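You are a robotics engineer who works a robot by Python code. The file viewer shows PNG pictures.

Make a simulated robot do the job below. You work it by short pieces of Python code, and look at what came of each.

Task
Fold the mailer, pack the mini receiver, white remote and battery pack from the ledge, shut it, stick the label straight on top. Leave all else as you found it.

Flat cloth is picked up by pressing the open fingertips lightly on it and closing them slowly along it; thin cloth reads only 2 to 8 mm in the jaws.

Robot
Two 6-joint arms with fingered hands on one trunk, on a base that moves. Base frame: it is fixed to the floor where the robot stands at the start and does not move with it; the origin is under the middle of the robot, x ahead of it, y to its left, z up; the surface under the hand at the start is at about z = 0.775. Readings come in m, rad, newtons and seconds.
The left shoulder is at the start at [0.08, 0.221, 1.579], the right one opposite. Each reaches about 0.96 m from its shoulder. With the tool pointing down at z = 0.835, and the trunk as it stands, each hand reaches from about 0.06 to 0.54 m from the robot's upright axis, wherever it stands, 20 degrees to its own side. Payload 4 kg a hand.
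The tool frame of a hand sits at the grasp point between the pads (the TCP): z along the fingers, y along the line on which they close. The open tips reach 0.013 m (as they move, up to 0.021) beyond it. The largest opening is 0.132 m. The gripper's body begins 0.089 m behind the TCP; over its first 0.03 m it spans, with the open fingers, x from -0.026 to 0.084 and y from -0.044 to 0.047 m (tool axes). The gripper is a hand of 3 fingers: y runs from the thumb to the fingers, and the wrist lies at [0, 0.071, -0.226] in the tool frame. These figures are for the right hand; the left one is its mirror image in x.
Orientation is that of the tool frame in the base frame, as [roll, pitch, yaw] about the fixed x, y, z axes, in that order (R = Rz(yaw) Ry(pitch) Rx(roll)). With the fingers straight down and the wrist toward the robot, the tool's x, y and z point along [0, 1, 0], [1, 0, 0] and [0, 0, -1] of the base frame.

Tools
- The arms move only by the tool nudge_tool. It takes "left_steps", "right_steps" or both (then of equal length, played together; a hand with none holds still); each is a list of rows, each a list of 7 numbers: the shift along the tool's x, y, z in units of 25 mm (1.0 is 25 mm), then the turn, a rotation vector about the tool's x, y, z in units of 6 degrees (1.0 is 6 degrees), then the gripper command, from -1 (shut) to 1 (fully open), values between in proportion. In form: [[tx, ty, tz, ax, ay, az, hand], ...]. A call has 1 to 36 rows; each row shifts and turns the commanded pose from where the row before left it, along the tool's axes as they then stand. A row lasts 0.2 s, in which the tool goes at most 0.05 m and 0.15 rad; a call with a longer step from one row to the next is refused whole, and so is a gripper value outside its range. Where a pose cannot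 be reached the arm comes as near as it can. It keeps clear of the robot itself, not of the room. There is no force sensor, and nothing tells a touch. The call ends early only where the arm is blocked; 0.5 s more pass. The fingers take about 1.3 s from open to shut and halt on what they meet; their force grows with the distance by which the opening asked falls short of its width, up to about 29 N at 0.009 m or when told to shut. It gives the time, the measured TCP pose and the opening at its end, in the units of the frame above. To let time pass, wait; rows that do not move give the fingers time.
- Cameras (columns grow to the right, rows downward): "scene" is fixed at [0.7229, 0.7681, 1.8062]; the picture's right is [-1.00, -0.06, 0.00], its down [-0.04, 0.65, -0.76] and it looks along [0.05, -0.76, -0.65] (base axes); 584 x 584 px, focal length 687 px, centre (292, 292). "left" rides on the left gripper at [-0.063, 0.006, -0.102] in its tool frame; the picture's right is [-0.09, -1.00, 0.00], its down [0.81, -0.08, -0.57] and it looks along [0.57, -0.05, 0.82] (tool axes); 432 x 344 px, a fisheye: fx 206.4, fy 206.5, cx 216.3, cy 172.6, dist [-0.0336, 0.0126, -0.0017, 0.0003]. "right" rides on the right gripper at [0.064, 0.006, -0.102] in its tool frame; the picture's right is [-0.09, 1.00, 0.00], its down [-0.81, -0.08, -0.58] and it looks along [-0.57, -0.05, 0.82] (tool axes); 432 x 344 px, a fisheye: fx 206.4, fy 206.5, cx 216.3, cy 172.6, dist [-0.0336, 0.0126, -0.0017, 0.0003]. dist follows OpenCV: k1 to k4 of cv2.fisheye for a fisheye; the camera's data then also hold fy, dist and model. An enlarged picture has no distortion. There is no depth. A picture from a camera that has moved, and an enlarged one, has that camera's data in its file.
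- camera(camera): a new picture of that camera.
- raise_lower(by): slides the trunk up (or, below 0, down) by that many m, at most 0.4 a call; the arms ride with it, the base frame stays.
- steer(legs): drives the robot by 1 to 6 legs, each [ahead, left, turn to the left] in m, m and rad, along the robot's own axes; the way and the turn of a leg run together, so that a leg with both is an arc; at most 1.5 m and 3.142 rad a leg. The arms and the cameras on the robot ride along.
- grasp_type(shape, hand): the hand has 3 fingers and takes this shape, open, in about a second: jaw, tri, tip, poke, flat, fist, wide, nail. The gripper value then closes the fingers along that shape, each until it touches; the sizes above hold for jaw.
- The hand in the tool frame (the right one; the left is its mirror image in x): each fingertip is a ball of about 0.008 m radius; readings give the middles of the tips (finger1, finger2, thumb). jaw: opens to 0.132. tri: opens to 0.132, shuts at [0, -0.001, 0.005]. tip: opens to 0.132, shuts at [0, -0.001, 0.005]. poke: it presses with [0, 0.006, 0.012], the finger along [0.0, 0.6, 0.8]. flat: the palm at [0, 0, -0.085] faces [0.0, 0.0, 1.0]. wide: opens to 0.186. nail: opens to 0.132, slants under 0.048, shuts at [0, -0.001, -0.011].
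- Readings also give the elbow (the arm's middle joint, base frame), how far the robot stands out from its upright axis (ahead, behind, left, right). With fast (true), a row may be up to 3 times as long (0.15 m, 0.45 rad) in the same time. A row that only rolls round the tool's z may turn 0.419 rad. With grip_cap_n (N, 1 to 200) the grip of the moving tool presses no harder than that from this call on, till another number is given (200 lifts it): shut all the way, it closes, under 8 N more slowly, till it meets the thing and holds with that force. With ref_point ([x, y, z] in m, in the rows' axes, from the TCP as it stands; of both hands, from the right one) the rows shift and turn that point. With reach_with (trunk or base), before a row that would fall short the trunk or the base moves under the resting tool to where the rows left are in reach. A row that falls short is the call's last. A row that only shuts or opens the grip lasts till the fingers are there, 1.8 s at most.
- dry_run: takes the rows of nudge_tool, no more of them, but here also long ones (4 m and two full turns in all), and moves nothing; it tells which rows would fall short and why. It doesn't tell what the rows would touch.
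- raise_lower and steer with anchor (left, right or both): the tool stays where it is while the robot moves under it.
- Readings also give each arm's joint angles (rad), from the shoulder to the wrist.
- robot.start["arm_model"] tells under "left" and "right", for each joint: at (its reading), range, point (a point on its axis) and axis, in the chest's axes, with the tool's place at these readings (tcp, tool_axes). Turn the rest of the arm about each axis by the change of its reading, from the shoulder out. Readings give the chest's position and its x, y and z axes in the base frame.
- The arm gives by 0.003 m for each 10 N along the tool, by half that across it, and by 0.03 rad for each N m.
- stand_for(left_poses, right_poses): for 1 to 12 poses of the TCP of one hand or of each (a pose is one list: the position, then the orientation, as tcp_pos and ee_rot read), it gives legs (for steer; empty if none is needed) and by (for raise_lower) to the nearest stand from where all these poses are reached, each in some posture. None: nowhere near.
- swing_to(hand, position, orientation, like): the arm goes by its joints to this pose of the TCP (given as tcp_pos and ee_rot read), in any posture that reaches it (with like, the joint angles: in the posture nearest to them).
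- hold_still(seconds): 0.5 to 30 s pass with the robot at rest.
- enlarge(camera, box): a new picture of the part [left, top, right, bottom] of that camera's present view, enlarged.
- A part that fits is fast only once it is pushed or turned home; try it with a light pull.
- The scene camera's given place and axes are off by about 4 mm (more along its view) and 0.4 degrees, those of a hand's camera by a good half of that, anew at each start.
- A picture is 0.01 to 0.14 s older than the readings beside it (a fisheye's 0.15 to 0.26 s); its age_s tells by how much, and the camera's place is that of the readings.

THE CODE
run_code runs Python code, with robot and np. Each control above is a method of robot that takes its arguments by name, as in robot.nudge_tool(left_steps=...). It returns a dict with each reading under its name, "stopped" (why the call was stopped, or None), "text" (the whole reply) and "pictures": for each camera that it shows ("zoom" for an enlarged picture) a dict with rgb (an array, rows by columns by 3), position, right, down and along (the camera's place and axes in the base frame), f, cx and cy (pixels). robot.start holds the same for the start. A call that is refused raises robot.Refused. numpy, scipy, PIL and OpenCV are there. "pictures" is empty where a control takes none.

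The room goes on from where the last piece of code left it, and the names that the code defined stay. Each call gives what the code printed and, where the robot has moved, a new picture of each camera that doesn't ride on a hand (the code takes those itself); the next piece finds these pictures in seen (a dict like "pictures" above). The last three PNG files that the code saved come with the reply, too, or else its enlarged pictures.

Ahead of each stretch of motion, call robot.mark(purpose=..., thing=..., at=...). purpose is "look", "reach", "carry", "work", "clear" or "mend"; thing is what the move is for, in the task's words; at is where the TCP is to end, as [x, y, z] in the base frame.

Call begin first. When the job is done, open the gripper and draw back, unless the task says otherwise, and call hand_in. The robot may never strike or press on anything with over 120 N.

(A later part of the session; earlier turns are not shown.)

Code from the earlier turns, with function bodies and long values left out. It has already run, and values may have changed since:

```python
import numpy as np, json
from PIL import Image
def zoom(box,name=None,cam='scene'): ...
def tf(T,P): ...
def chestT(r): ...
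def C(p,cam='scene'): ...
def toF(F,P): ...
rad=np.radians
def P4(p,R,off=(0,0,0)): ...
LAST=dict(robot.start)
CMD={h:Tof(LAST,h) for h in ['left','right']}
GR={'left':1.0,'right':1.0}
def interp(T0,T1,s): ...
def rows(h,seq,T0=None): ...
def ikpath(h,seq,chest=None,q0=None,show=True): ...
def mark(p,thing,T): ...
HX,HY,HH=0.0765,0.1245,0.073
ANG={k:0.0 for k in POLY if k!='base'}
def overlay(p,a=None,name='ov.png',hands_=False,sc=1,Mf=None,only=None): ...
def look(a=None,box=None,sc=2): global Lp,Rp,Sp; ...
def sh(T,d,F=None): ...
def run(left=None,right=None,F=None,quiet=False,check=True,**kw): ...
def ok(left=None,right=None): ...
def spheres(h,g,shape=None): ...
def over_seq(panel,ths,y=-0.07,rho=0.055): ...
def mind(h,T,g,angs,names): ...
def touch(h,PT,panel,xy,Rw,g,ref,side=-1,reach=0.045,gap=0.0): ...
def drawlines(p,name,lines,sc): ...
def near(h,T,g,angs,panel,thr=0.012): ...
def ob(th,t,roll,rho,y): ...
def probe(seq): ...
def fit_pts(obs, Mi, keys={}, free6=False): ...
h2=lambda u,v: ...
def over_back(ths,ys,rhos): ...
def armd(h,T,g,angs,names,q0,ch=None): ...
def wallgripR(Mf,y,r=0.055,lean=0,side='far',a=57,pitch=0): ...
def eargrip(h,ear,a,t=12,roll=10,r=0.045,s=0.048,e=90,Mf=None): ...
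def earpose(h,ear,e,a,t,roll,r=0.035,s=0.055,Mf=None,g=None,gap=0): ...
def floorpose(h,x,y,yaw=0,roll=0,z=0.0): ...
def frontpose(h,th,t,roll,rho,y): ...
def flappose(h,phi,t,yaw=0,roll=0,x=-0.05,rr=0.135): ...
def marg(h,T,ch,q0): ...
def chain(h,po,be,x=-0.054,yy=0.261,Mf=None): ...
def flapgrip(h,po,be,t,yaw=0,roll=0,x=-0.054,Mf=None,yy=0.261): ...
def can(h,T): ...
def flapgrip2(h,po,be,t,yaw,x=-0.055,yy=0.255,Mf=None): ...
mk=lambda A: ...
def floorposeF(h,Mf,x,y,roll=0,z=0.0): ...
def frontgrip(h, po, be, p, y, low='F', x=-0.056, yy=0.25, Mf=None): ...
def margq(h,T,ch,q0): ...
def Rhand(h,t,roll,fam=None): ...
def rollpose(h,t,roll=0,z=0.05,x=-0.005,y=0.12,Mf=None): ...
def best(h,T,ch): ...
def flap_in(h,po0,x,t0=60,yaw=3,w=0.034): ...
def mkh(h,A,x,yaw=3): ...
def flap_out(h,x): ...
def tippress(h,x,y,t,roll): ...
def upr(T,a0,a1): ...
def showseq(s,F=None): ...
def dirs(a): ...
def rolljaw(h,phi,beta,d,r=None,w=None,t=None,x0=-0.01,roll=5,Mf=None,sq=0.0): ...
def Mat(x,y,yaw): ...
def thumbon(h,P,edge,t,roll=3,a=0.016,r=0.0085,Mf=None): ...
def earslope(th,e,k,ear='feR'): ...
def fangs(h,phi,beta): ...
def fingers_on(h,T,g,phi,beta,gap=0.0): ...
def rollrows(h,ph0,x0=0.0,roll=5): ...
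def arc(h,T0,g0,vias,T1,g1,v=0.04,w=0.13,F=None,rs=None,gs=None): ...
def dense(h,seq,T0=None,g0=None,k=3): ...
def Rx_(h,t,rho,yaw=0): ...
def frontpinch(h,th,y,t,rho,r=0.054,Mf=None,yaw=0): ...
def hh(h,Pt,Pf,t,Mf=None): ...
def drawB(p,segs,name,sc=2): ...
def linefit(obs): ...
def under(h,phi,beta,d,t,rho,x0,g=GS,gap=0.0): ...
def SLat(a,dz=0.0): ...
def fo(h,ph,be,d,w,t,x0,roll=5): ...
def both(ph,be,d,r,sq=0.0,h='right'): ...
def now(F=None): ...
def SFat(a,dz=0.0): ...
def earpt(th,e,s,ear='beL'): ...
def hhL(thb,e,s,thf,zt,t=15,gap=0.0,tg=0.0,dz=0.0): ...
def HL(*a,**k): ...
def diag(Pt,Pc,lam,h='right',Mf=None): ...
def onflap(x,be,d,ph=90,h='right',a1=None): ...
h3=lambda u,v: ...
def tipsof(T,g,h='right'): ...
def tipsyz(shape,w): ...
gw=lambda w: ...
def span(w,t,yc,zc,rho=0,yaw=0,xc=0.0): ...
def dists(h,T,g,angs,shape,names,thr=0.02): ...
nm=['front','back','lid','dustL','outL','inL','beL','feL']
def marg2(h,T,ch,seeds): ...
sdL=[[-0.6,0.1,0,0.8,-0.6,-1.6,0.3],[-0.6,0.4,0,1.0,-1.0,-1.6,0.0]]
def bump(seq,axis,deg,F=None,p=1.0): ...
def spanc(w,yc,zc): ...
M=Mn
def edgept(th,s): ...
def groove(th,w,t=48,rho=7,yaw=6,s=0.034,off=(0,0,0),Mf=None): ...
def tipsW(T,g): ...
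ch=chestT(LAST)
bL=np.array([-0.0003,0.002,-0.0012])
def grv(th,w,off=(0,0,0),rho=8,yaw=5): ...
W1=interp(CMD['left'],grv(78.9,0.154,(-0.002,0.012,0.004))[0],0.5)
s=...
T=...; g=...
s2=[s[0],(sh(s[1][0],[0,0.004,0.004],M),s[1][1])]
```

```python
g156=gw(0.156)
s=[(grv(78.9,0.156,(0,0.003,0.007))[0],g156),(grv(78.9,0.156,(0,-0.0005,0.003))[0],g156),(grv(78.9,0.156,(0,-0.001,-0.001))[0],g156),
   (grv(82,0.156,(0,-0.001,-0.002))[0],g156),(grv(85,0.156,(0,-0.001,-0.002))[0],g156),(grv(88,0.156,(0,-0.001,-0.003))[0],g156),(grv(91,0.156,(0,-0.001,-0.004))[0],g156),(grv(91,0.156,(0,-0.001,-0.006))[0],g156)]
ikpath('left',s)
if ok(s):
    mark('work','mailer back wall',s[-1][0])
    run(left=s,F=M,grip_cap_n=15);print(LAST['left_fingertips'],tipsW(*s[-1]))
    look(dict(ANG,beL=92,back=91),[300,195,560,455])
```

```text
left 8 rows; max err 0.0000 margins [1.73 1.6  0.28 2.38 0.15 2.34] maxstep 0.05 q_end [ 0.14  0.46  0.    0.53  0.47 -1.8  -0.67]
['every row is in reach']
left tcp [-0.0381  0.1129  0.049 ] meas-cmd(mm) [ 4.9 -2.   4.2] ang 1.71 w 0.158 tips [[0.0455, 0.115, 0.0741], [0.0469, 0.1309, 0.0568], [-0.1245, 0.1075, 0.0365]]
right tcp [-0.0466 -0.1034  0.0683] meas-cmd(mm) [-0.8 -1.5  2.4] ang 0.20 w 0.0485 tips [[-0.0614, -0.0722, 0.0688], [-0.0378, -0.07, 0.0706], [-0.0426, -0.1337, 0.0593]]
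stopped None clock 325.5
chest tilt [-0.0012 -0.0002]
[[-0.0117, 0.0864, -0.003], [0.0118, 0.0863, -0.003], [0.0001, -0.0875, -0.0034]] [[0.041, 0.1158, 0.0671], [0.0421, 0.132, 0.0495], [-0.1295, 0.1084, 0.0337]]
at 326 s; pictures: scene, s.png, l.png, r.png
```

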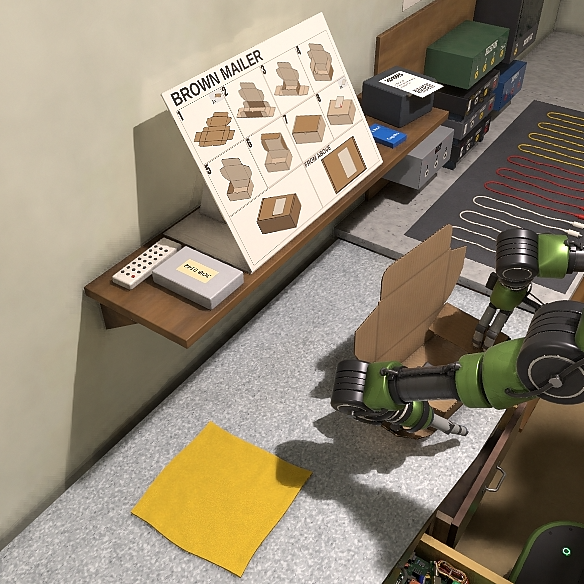

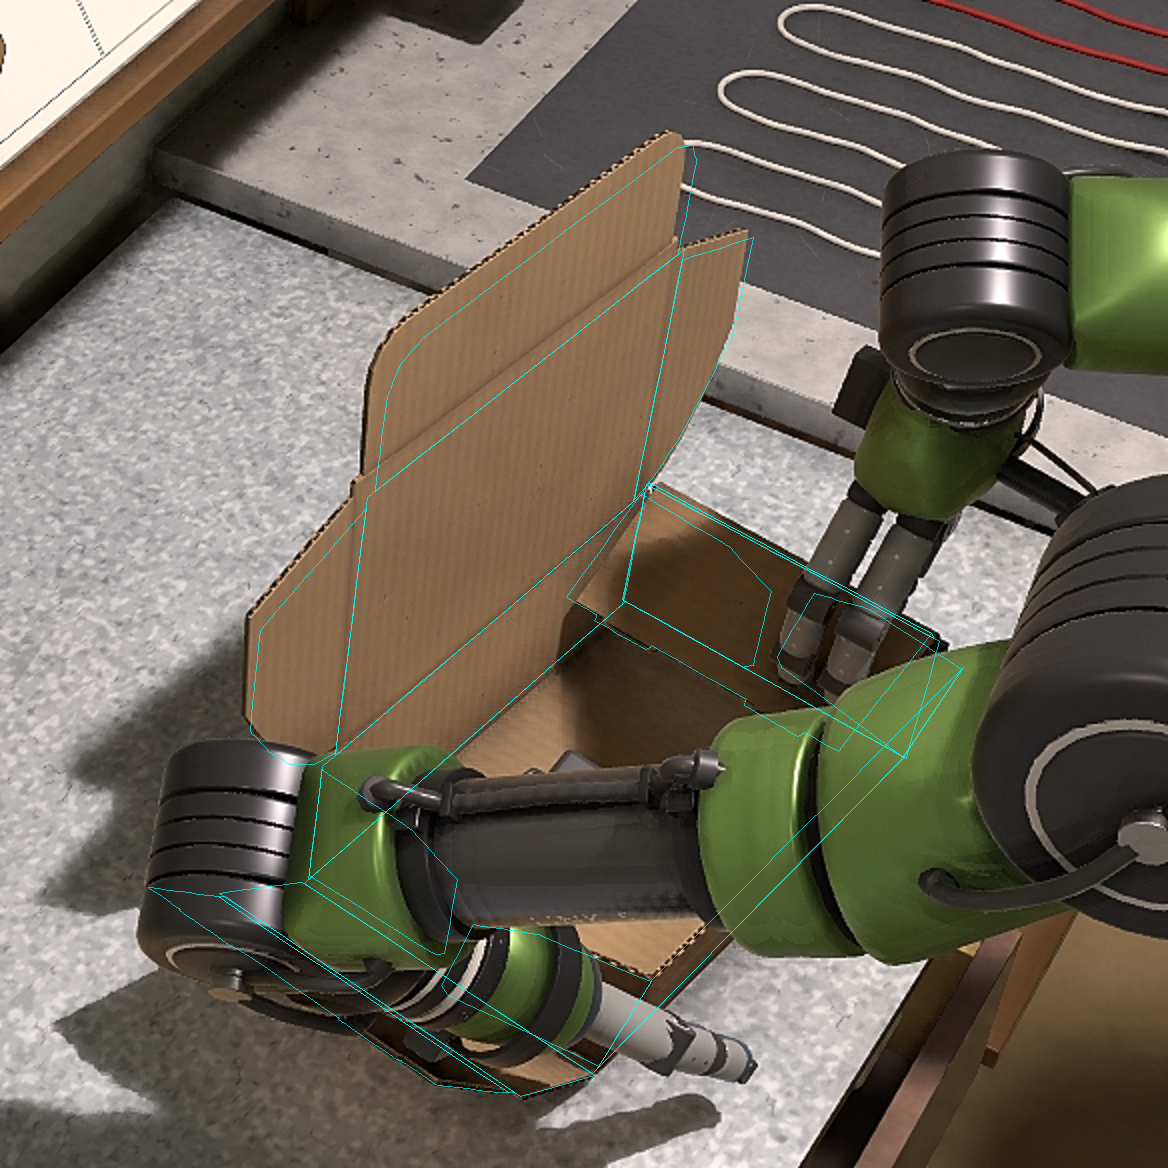

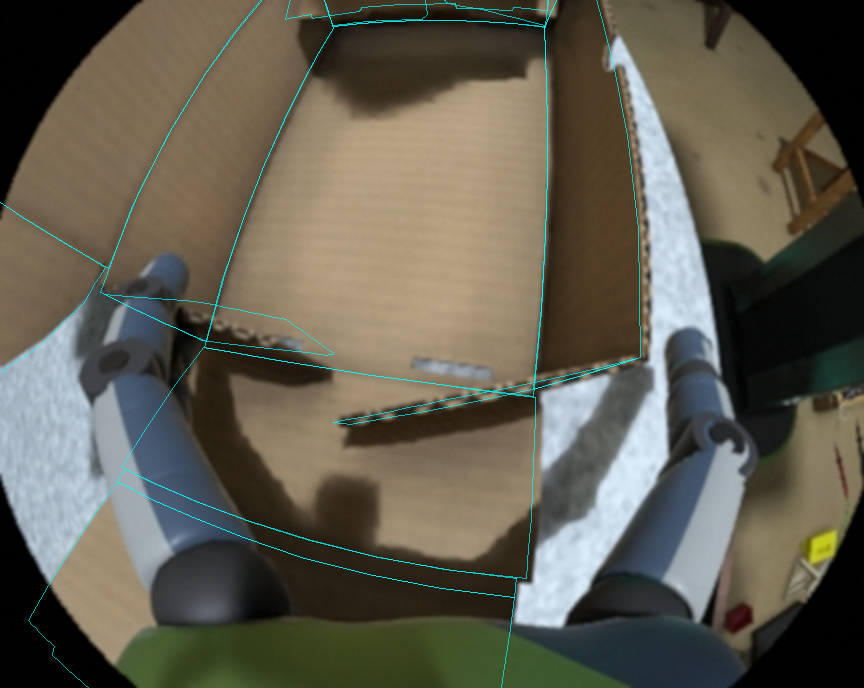

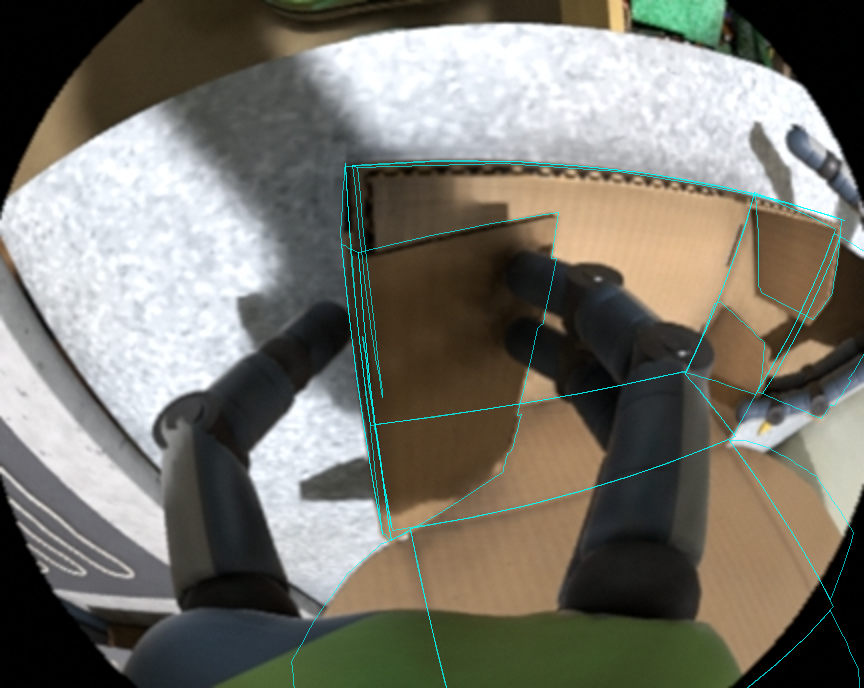

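```python
ws=np.linspace(0.156,0.131,7)[1:];s=[];Tp=CMD['left']
for i,w in enumerate(ws):
    T,g=grv(91,w,(0,-0.001,-0.006),rho=8-0.6*(i+1),yaw=5+0.15*(i+1));s+=[(interp(Tp,T,0.5),g),(T,g)];Tp=T
print(tipsW(*s[-1]));ikpath('left',s)
if ok(s):
    mark('work','mailer front wall',s[-1][0])
    run(left=s,F=M,grip_cap_n=8);print(LAST['left_fingertips'])
    look(dict(ANG,beL=90,back=90),[300,195,560,455])
```

```text
[[0.041, 0.1159, 0.0672], [0.0407, 0.132, 0.0494], [-0.1065, 0.1092, 0.0474]]
left 12 rows; max err 0.0000 margins [1.73 1.59 0.11 2.39 0.21 2.33] maxstep 0.03 q_end [ 0.14  0.58  0.    0.33  0.48 -1.78 -0.66]
['every row is in reach']
left tcp [-0.0295  0.1185  0.0594] meas-cmd(mm) [ 3.2 -1.6  3.4] ang 1.72 w 0.1298 tips [[0.0416, 0.1135, 0.0716], [0.0452, 0.1307, 0.0556], [-0.0992, 0.108, 0.0482]]
right tcp [-0.0467 -0.1046  0.0683] meas-cmd(mm) [-0.9 -2.6  2.4] ang 0.20 w 0.0488 tips [[-0.0618, -0.0729, 0.0686], [-0.0379, -0.0711, 0.0706], [-0.0431, -0.1347, 0.0584]]
stopped None clock 328.6
chest tilt [-0.0011 -0.0002]
[[-0.0117, 0.0711, 0.006], [0.0118, 0.0747, 0.0046], [0.0005, -0.0712, 0.0049]]
at 329 s; pictures: scene, s.png, l.png, r.png
```

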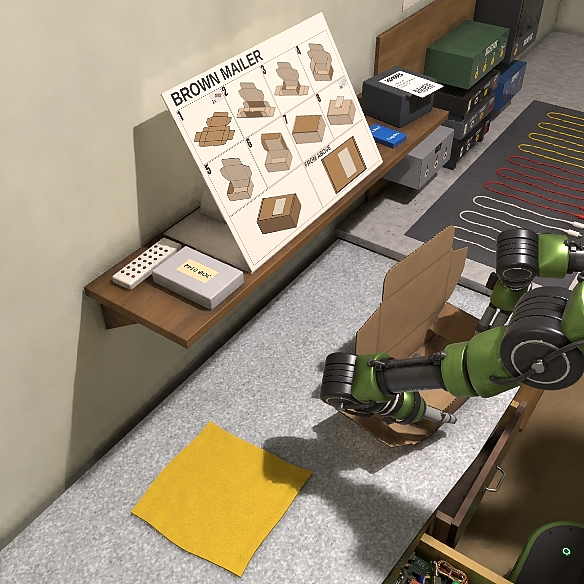

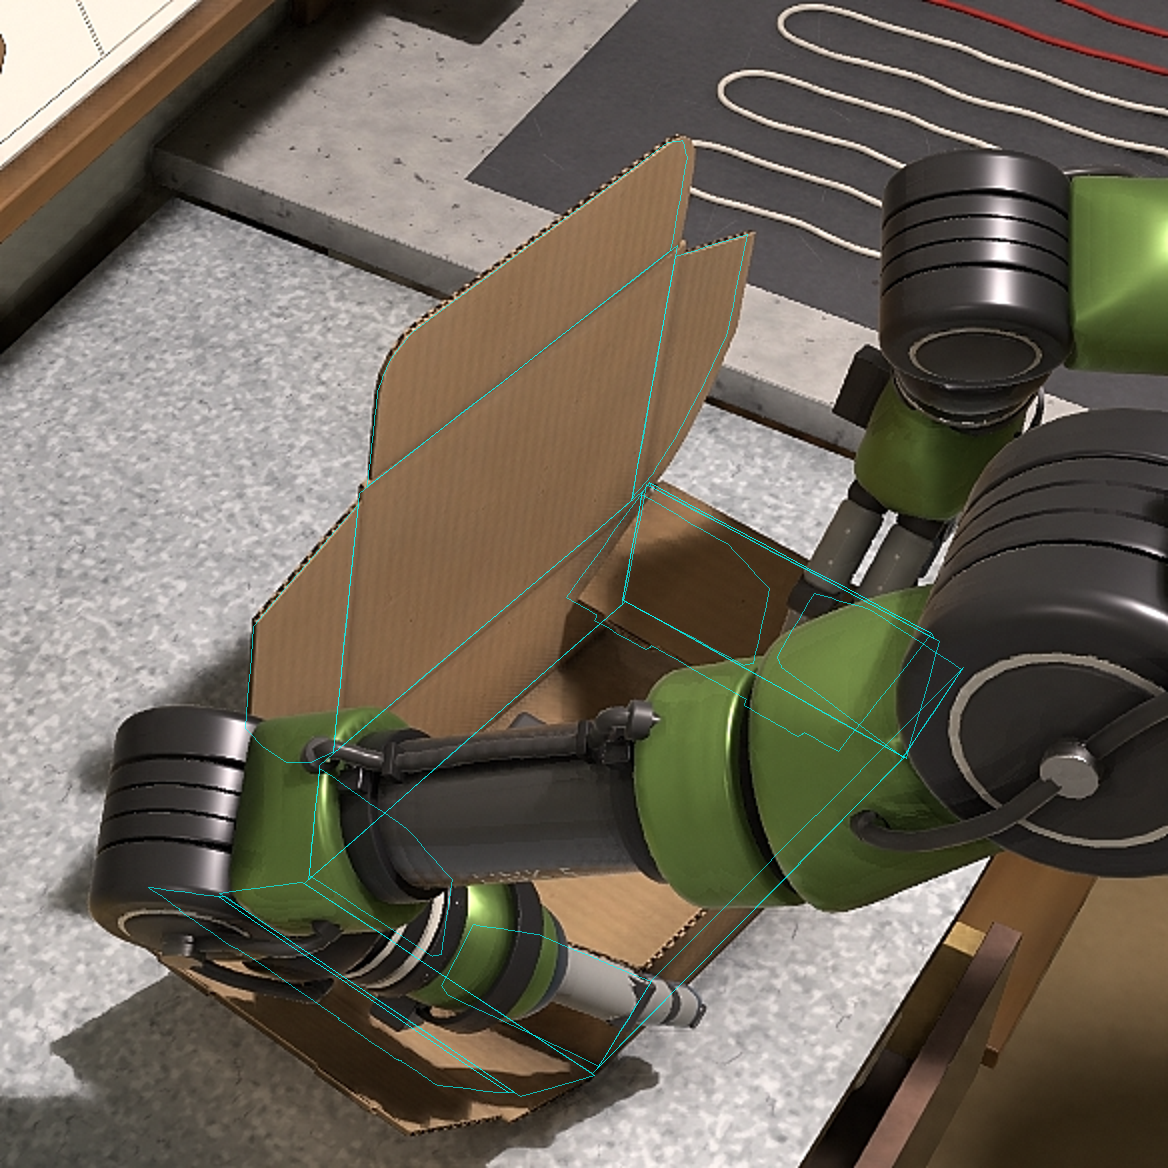

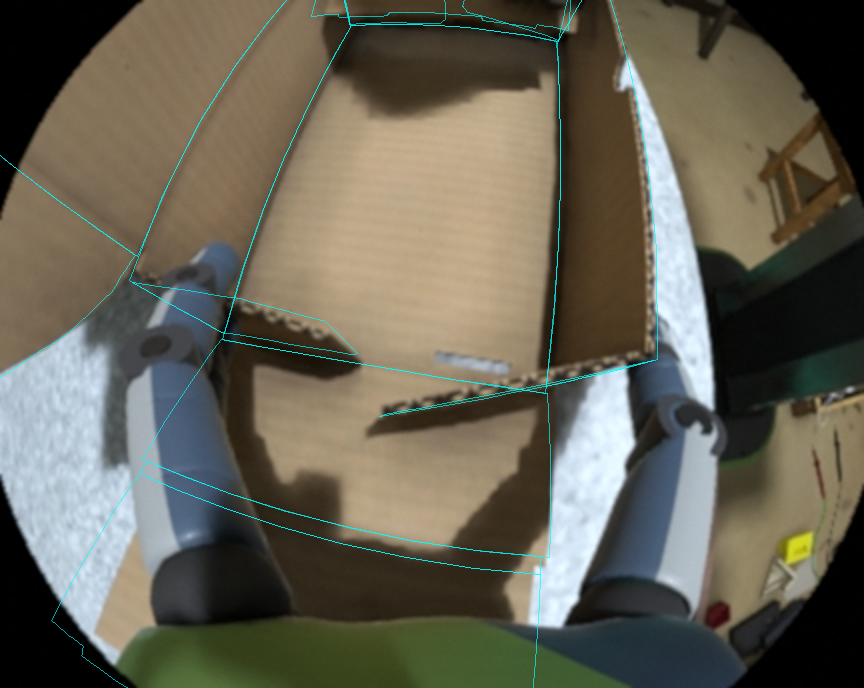

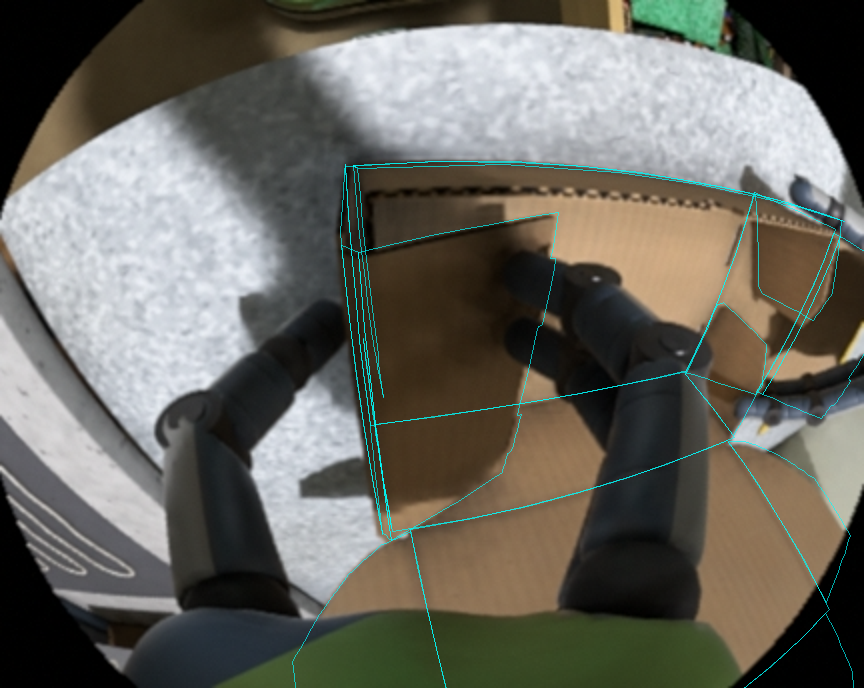

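```python
ws=np.linspace(0.131,0.113,6)[1:];s=[];Tp=CMD['left']
for i,w in enumerate(ws):
    T,g=grv(91,w,(-0.0006*(i+1),-0.001,-0.0065),rho=4.4+0.3*(i+1),yaw=5.9);s+=[(interp(Tp,T,0.5),g),(T,g)];Tp=T
print(tipsW(*s[-1]));ikpath('left',s)
if ok(s):
    run(left=s,F=M,grip_cap_n=14);print(LAST['left_fingertips'])
    ANG.update(beL=90,back=90,front=89,feL=72,outL=15)
    look(ANG,[300,195,560,455])
```

```text
[[0.038, 0.1158, 0.0667], [0.0382, 0.132, 0.0489], [-0.0911, 0.1111, 0.0448]]
left 10 rows; max err 0.0017 margins [1.73 1.53 0.   2.39 0.24 2.31] maxstep 0.02 q_end [ 0.14  0.63  0.    0.22  0.47 -1.71 -0.7 ]
['every row is in reach']
left tcp [-0.0236  0.1195  0.058 ] meas-cmd(mm) [ 2.9 -1.4  3.5] ang 0.92 w 0.1211 tips [[0.036, 0.1122, 0.0688], [0.0455, 0.1312, 0.0538], [-0.0835, 0.1075, 0.046]]
right tcp [-0.047  -0.1046  0.0684] meas-cmd(mm) [-1.1 -2.6  2.5] ang 0.20 w 0.0488 tips [[-0.0623, -0.0731, 0.069], [-0.0382, -0.0711, 0.0707], [-0.0436, -0.1339, 0.0587]]
stopped None clock 331.1
chest tilt [-0.0006 -0.0002]
[[-0.012, 0.0593, 0.0076], [0.0121, 0.0689, 0.0051], [-0.0002, -0.0619, 0.0073]]
at 331 s; pictures: scene, s.png, l.png, r.png
```

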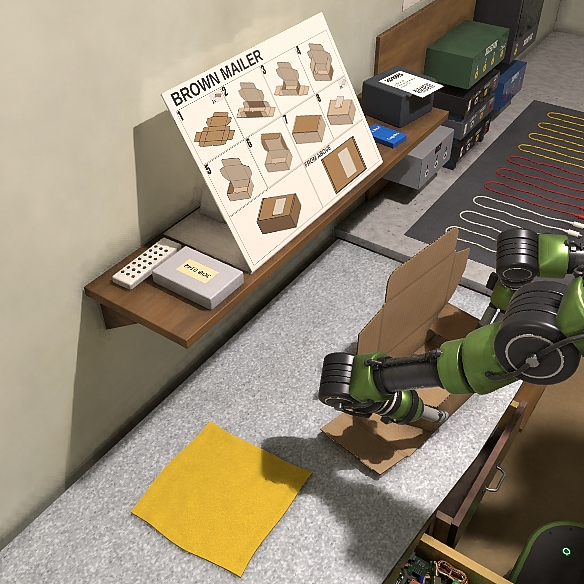

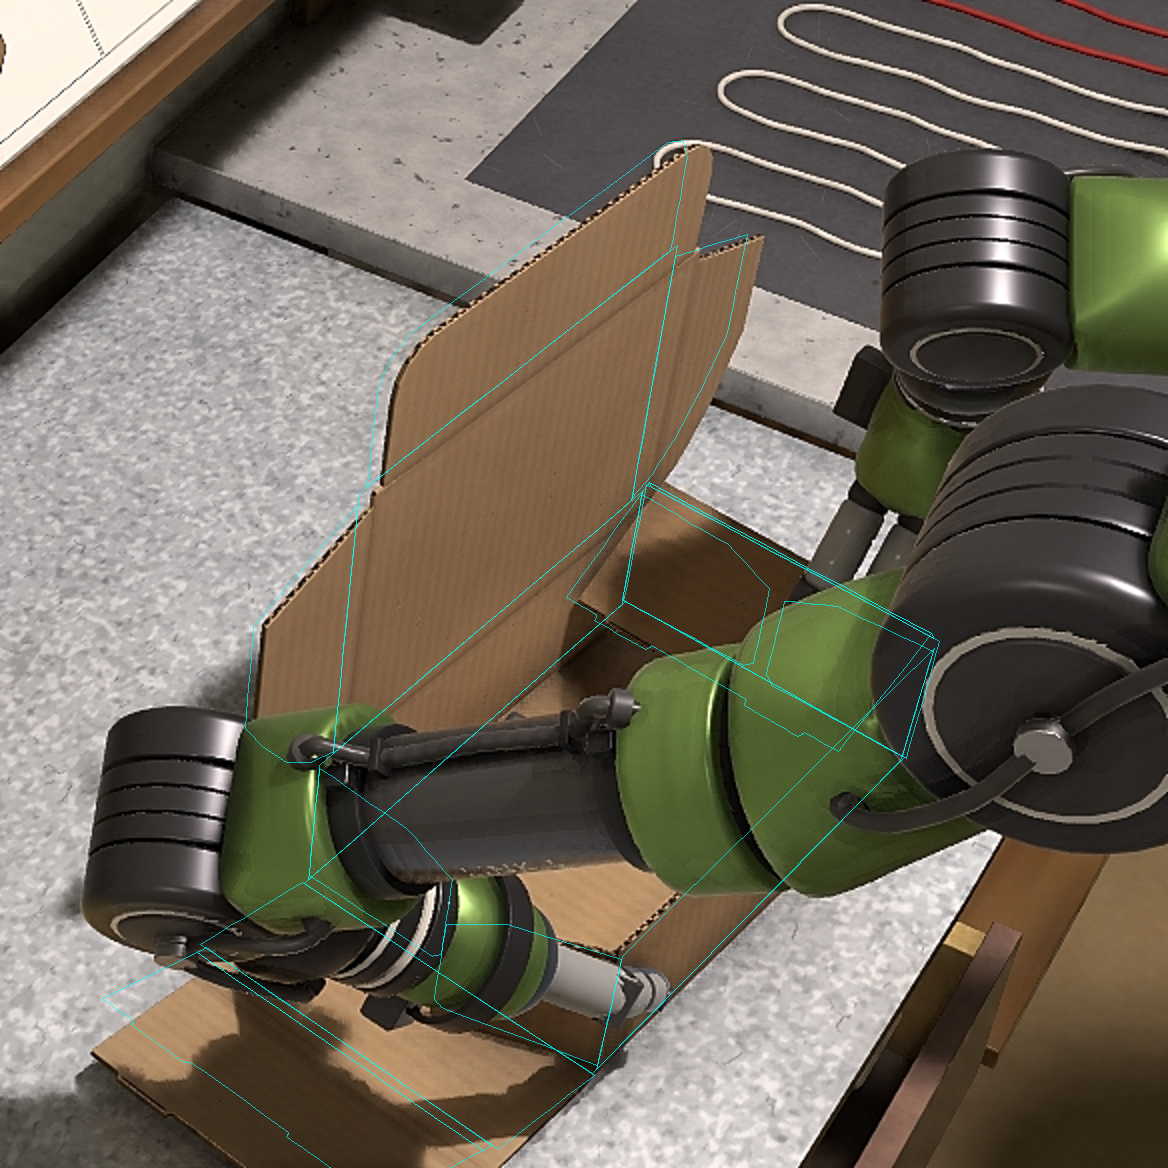

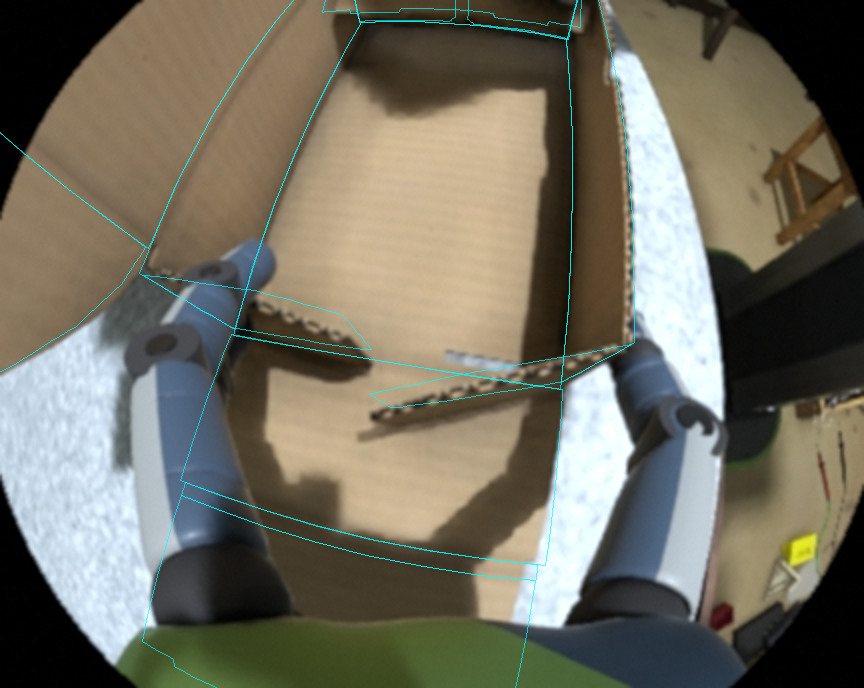

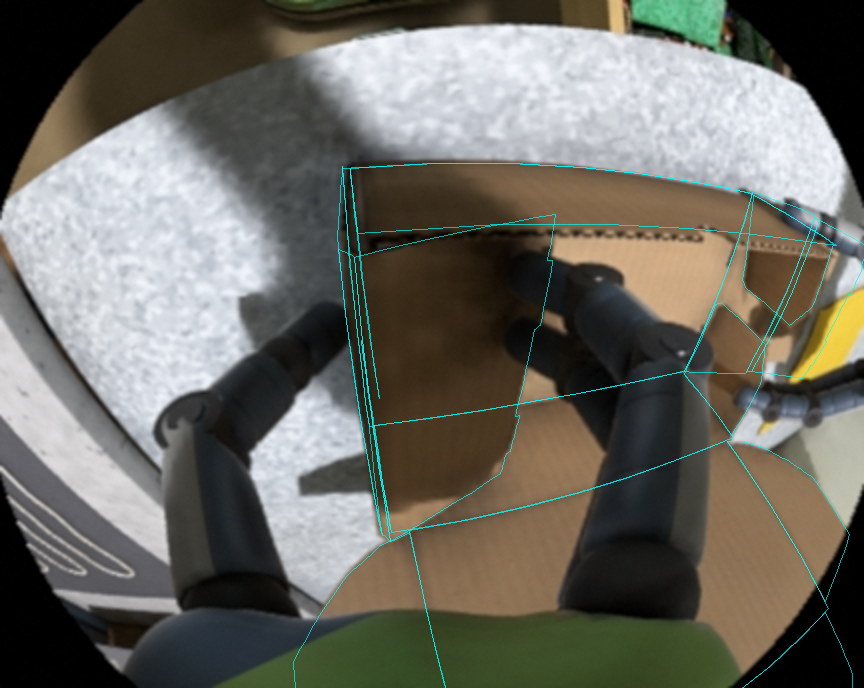

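```python
seq=[]
for xx,args in ((-0.042,(90,118,.051,.052)),(-0.038,(90,124,.050,.049)),(-0.035,(90,131,.049,.046)),(-0.034,(90,138,.048,.043)),(-0.034,(90,146,.047,.040))):
    x0=xx;seq.append(both(*args))
seq[0]=(interp(CMD['right'],seq[0][0],0.6),seq[0][1])
print([tipsof(T,g).round(3).tolist() for T,g in seq[::2]],np.linalg.norm(np.array(rows('right',seq))[:,3:6],axis=1).round(2))
ikpath('right',seq)
if ok(None,seq):
    mark('work','mailer right inner wall',seq[-1][0])
    run(right=seq,F=M,grip_cap_n=14)
    ANG.update(fangs('right',90,146))
    look(ANG,[300,195,560,455])
    overlay(dict(Rp,rgb=np.clip(255*(Rp['rgb']/255.)**0.55,0,255).astype(np.uint8)),ANG,'r.png',sc=2)
```

```text
[[[-0.057, -0.068, 0.062], [-0.033, -0.067, 0.064], [-0.042, -0.132, 0.053]], [[-0.047, -0.072, 0.049], [-0.023, -0.072, 0.051], [-0.035, -0.131, 0.046]], [[-0.046, -0.081, 0.04], [-0.022, -0.081, 0.042], [-0.034, -0.131, 0.04]]] [0.65 0.59 0.3  0.24 0.28]
right 5 rows; max err 0.0000 margins [1.4  1.19 1.02 2.29 0.3  2.  ] maxstep 0.07 q_end [-0.47  0.12  0.    1.24 -0.58 -1.71 -0.9 ]
['every row is in reach']
left tcp [-0.0226  0.1195  0.0577] meas-cmd(mm) [ 3.8 -1.5  3.2] ang 0.84 w 0.1148 tips [[0.0341, 0.1124, 0.0683], [0.0464, 0.1313, 0.0534], [-0.0825, 0.1091, 0.0464]]
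right tcp [-0.0343 -0.1091  0.0476] meas-cmd(mm) [ 0.1 -3.7  2.7] ang 0.38 w 0.0324 tips [[-0.046, -0.0868, 0.0433], [-0.0216, -0.0898, 0.0456], [-0.0339, -0.131, 0.044]]
stopped None clock 332.7
chest tilt [-0.0009 -0.0001]
at 333 s; pictures: scene, s.png, l.png, r.png
```

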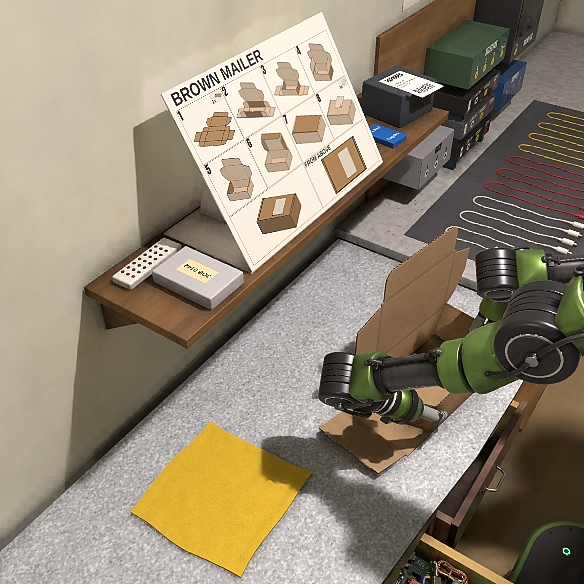

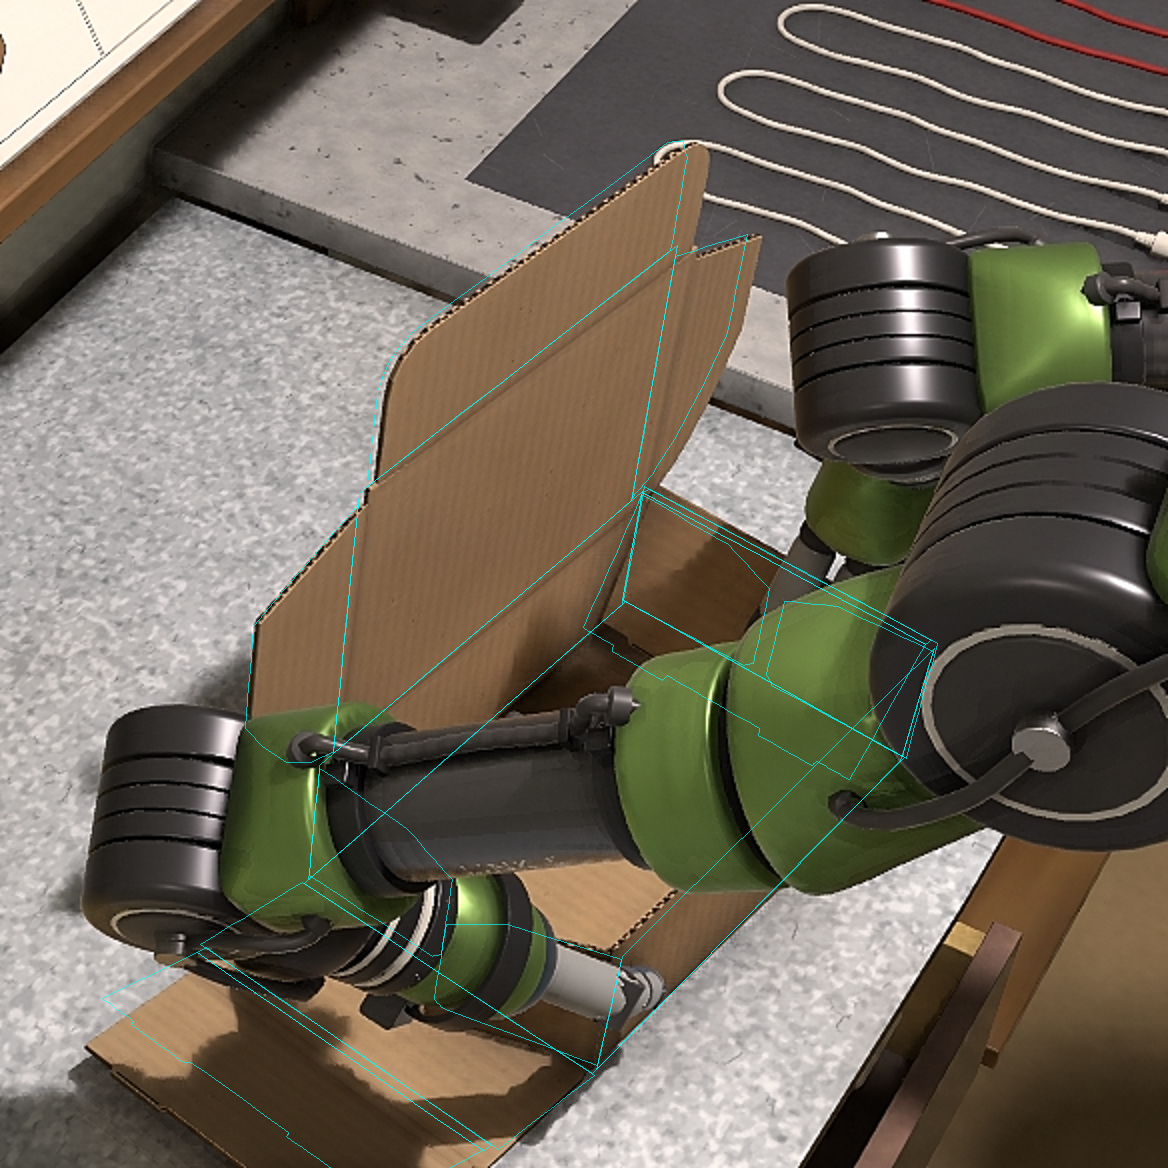

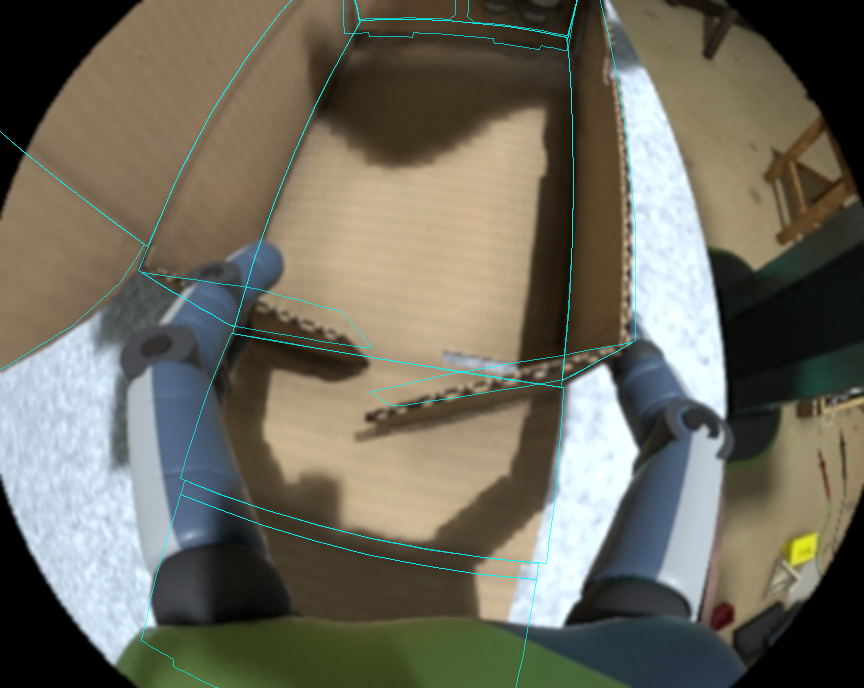

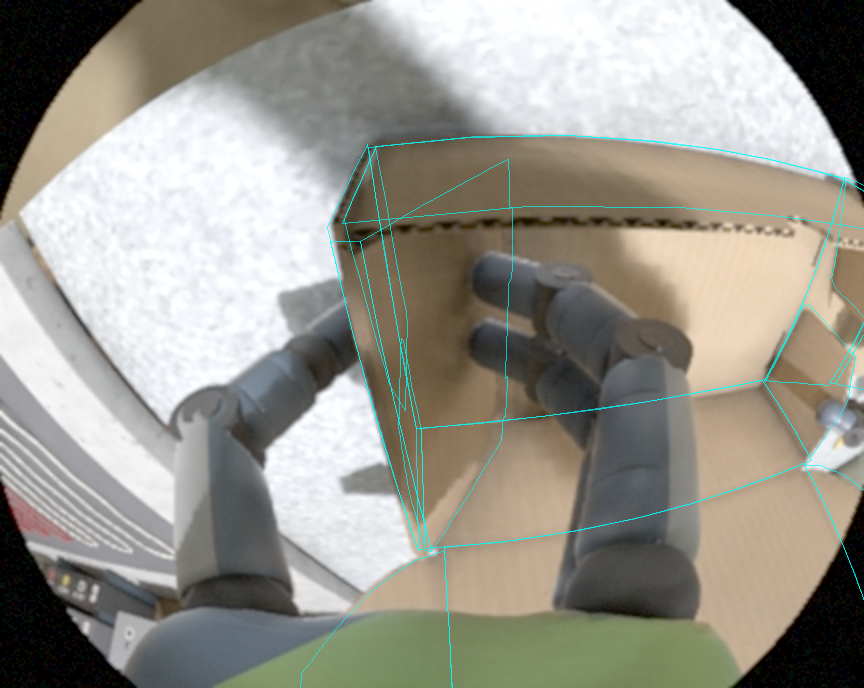

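```python
x0=-0.034
seq=[both(90,154,.046,.037),both(90,162,.046,.034),both(90,170,.045,.032),both(90,177,.044,.031)]
print([tipsof(T,g).round(3).tolist() for T,g in seq[::3]],[round((g+1)*66,1) for T,g in seq])
seq+=[(seq[-1][0],-1)]
ikpath('right',seq)
if ok(None,seq):
    mark('work','mailer right inner wall',seq[-1][0])
    run(right=seq,F=M,grip_cap_n=22)
    print(LAST['text'][:300])
    ANG.update(fangs('right',90,180))
    look(ANG,[300,195,560,455])
    overlay(dict(Rp,rgb=np.clip(255*(Rp['rgb']/255.)**0.55,0,255).astype(np.uint8)),ANG,'r.png',sc=2)
    z3=robot.enlarge(camera='left',box=[150,0,310,60])['pictures']['zoom'];im=np.clip(255*(z3['rgb']/255.)**0.5,0,255).astype(np.uint8);Image.fromarray(im).resize((1000,1000*im.shape[0]//im.shape[1]),Image.BICUBIC).save('l.png')
```

```text
[[[-0.046, -0.086, 0.036], [-0.022, -0.086, 0.038], [-0.034, -0.131, 0.037]], [[-0.046, -0.103, 0.028], [-0.022, -0.103, 0.03], [-0.034, -0.131, 0.031]]] [np.float64(27.0), np.float64(21.7), np.float64(15.7), np.float64(10.3)]
right 5 rows; max err 0.0000 margins [1.39 1.28 0.95 2.24 0.29 2.11] maxstep 0.03 q_end [-0.48  0.14  0.    1.17 -0.62 -1.71 -0.87]
['every row is in reach']
left tcp [-0.0244  0.12    0.0577] meas-cmd(mm) [ 2.  -1.   3.2] ang 0.60 w 0.1123 tips [[0.0376, 0.1142, 0.069], [0.0457, 0.1331, 0.0546], [-0.0881, 0.1107, 0.0483]]
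right tcp [-0.035  -0.117   0.0411] meas-cmd(mm) [-0.5 -0.7  6.5] ang 0.23 w 0.0208 tips [[-0.047, -0.1036, 0.0369], [-0.0227, -0.1035, 0.0387], [-0.035, -0.1279, 0.0418]]
stopped None clock 334.6
chest tilt [-0.0007 -0.0009]
clock: 334.6
left_tcp_pos: [0.5592, -0.0917, 0.8317]
left_ee_rot: [2.974, 0.829, 0.854]
left_gripper_width: 0.1123
left_shape: wide
left_fingertips: [[-0.0115, 0.062, 0.0062], [0.012, 0.0703, 0.0032], [-0.0001, -0.0649, 0.0033]]
left_joint angles: [0.133, 0.524, 0.0, 0.45, 0.489, -1.799, -0.639]
lef
at 335 s; pictures: scene, s.png, r.png, l.png
```

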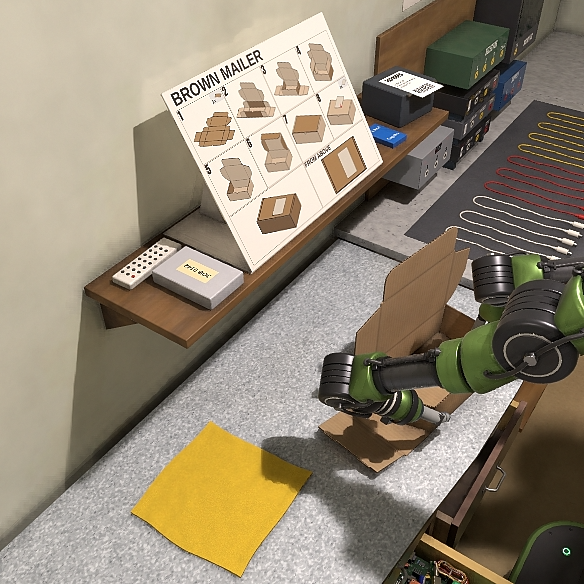

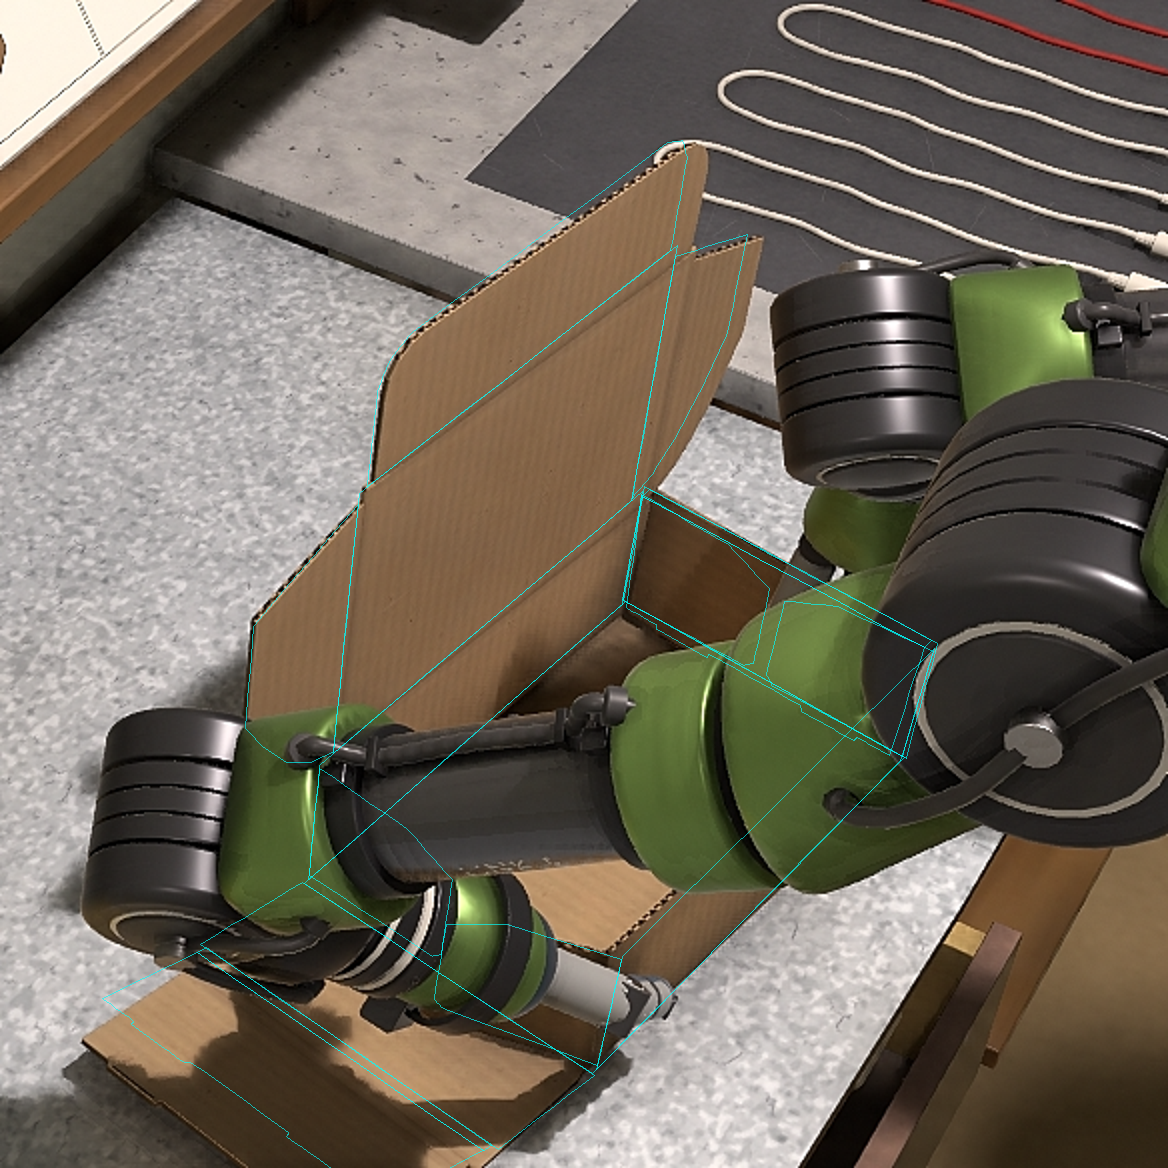

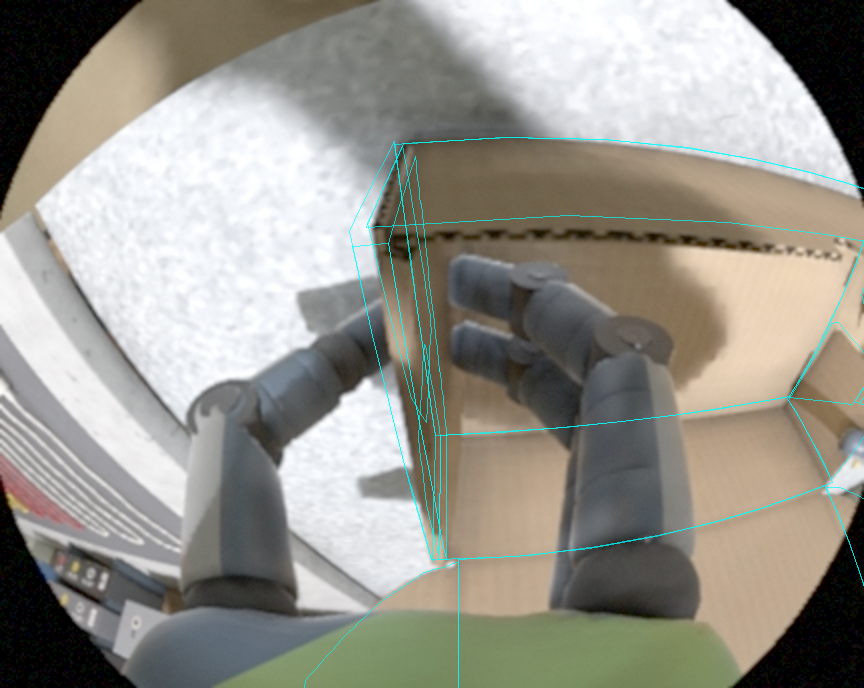

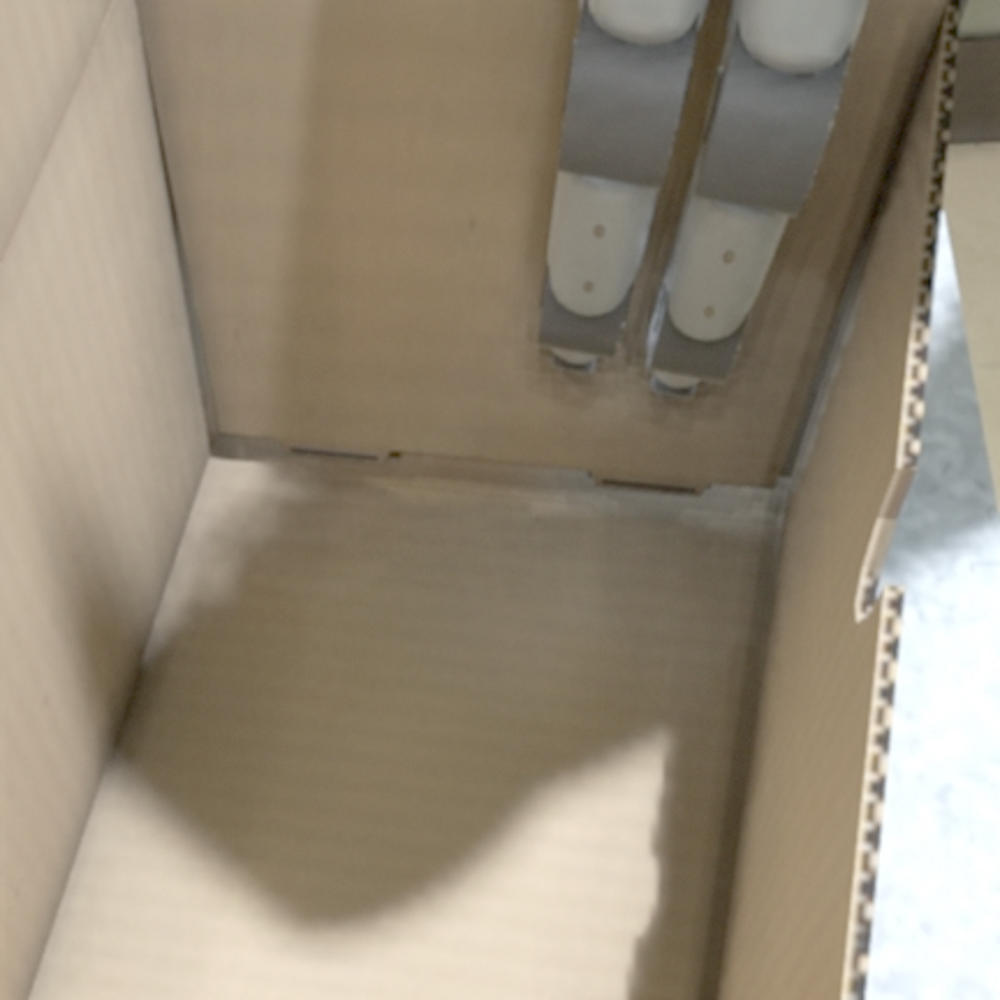

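```python
def zo(cam,box,name,gam=0.5,size=1000):
    z=C(robot.enlarge(camera=cam,box=box)['pictures']['zoom'],cam) if cam!='scene' else C(zoom(box))
    z=dict(z,rgb=np.clip(255*(z['rgb']/255.)**gam,0,255).astype(np.uint8));im=z['rgb']
    Image.fromarray(im).resize((size,size*im.shape[0]//im.shape[1]),Image.BICUBIC).save(name);return z
za=zo('left',[205,0,265,40],'a.png');zb=zo('right',[175,95,245,165],'b.png');zc=zo('scene',[425,295,475,345],'c.png')
```

```text
at 335 s; pictures: a.png, b.png, c.png
```

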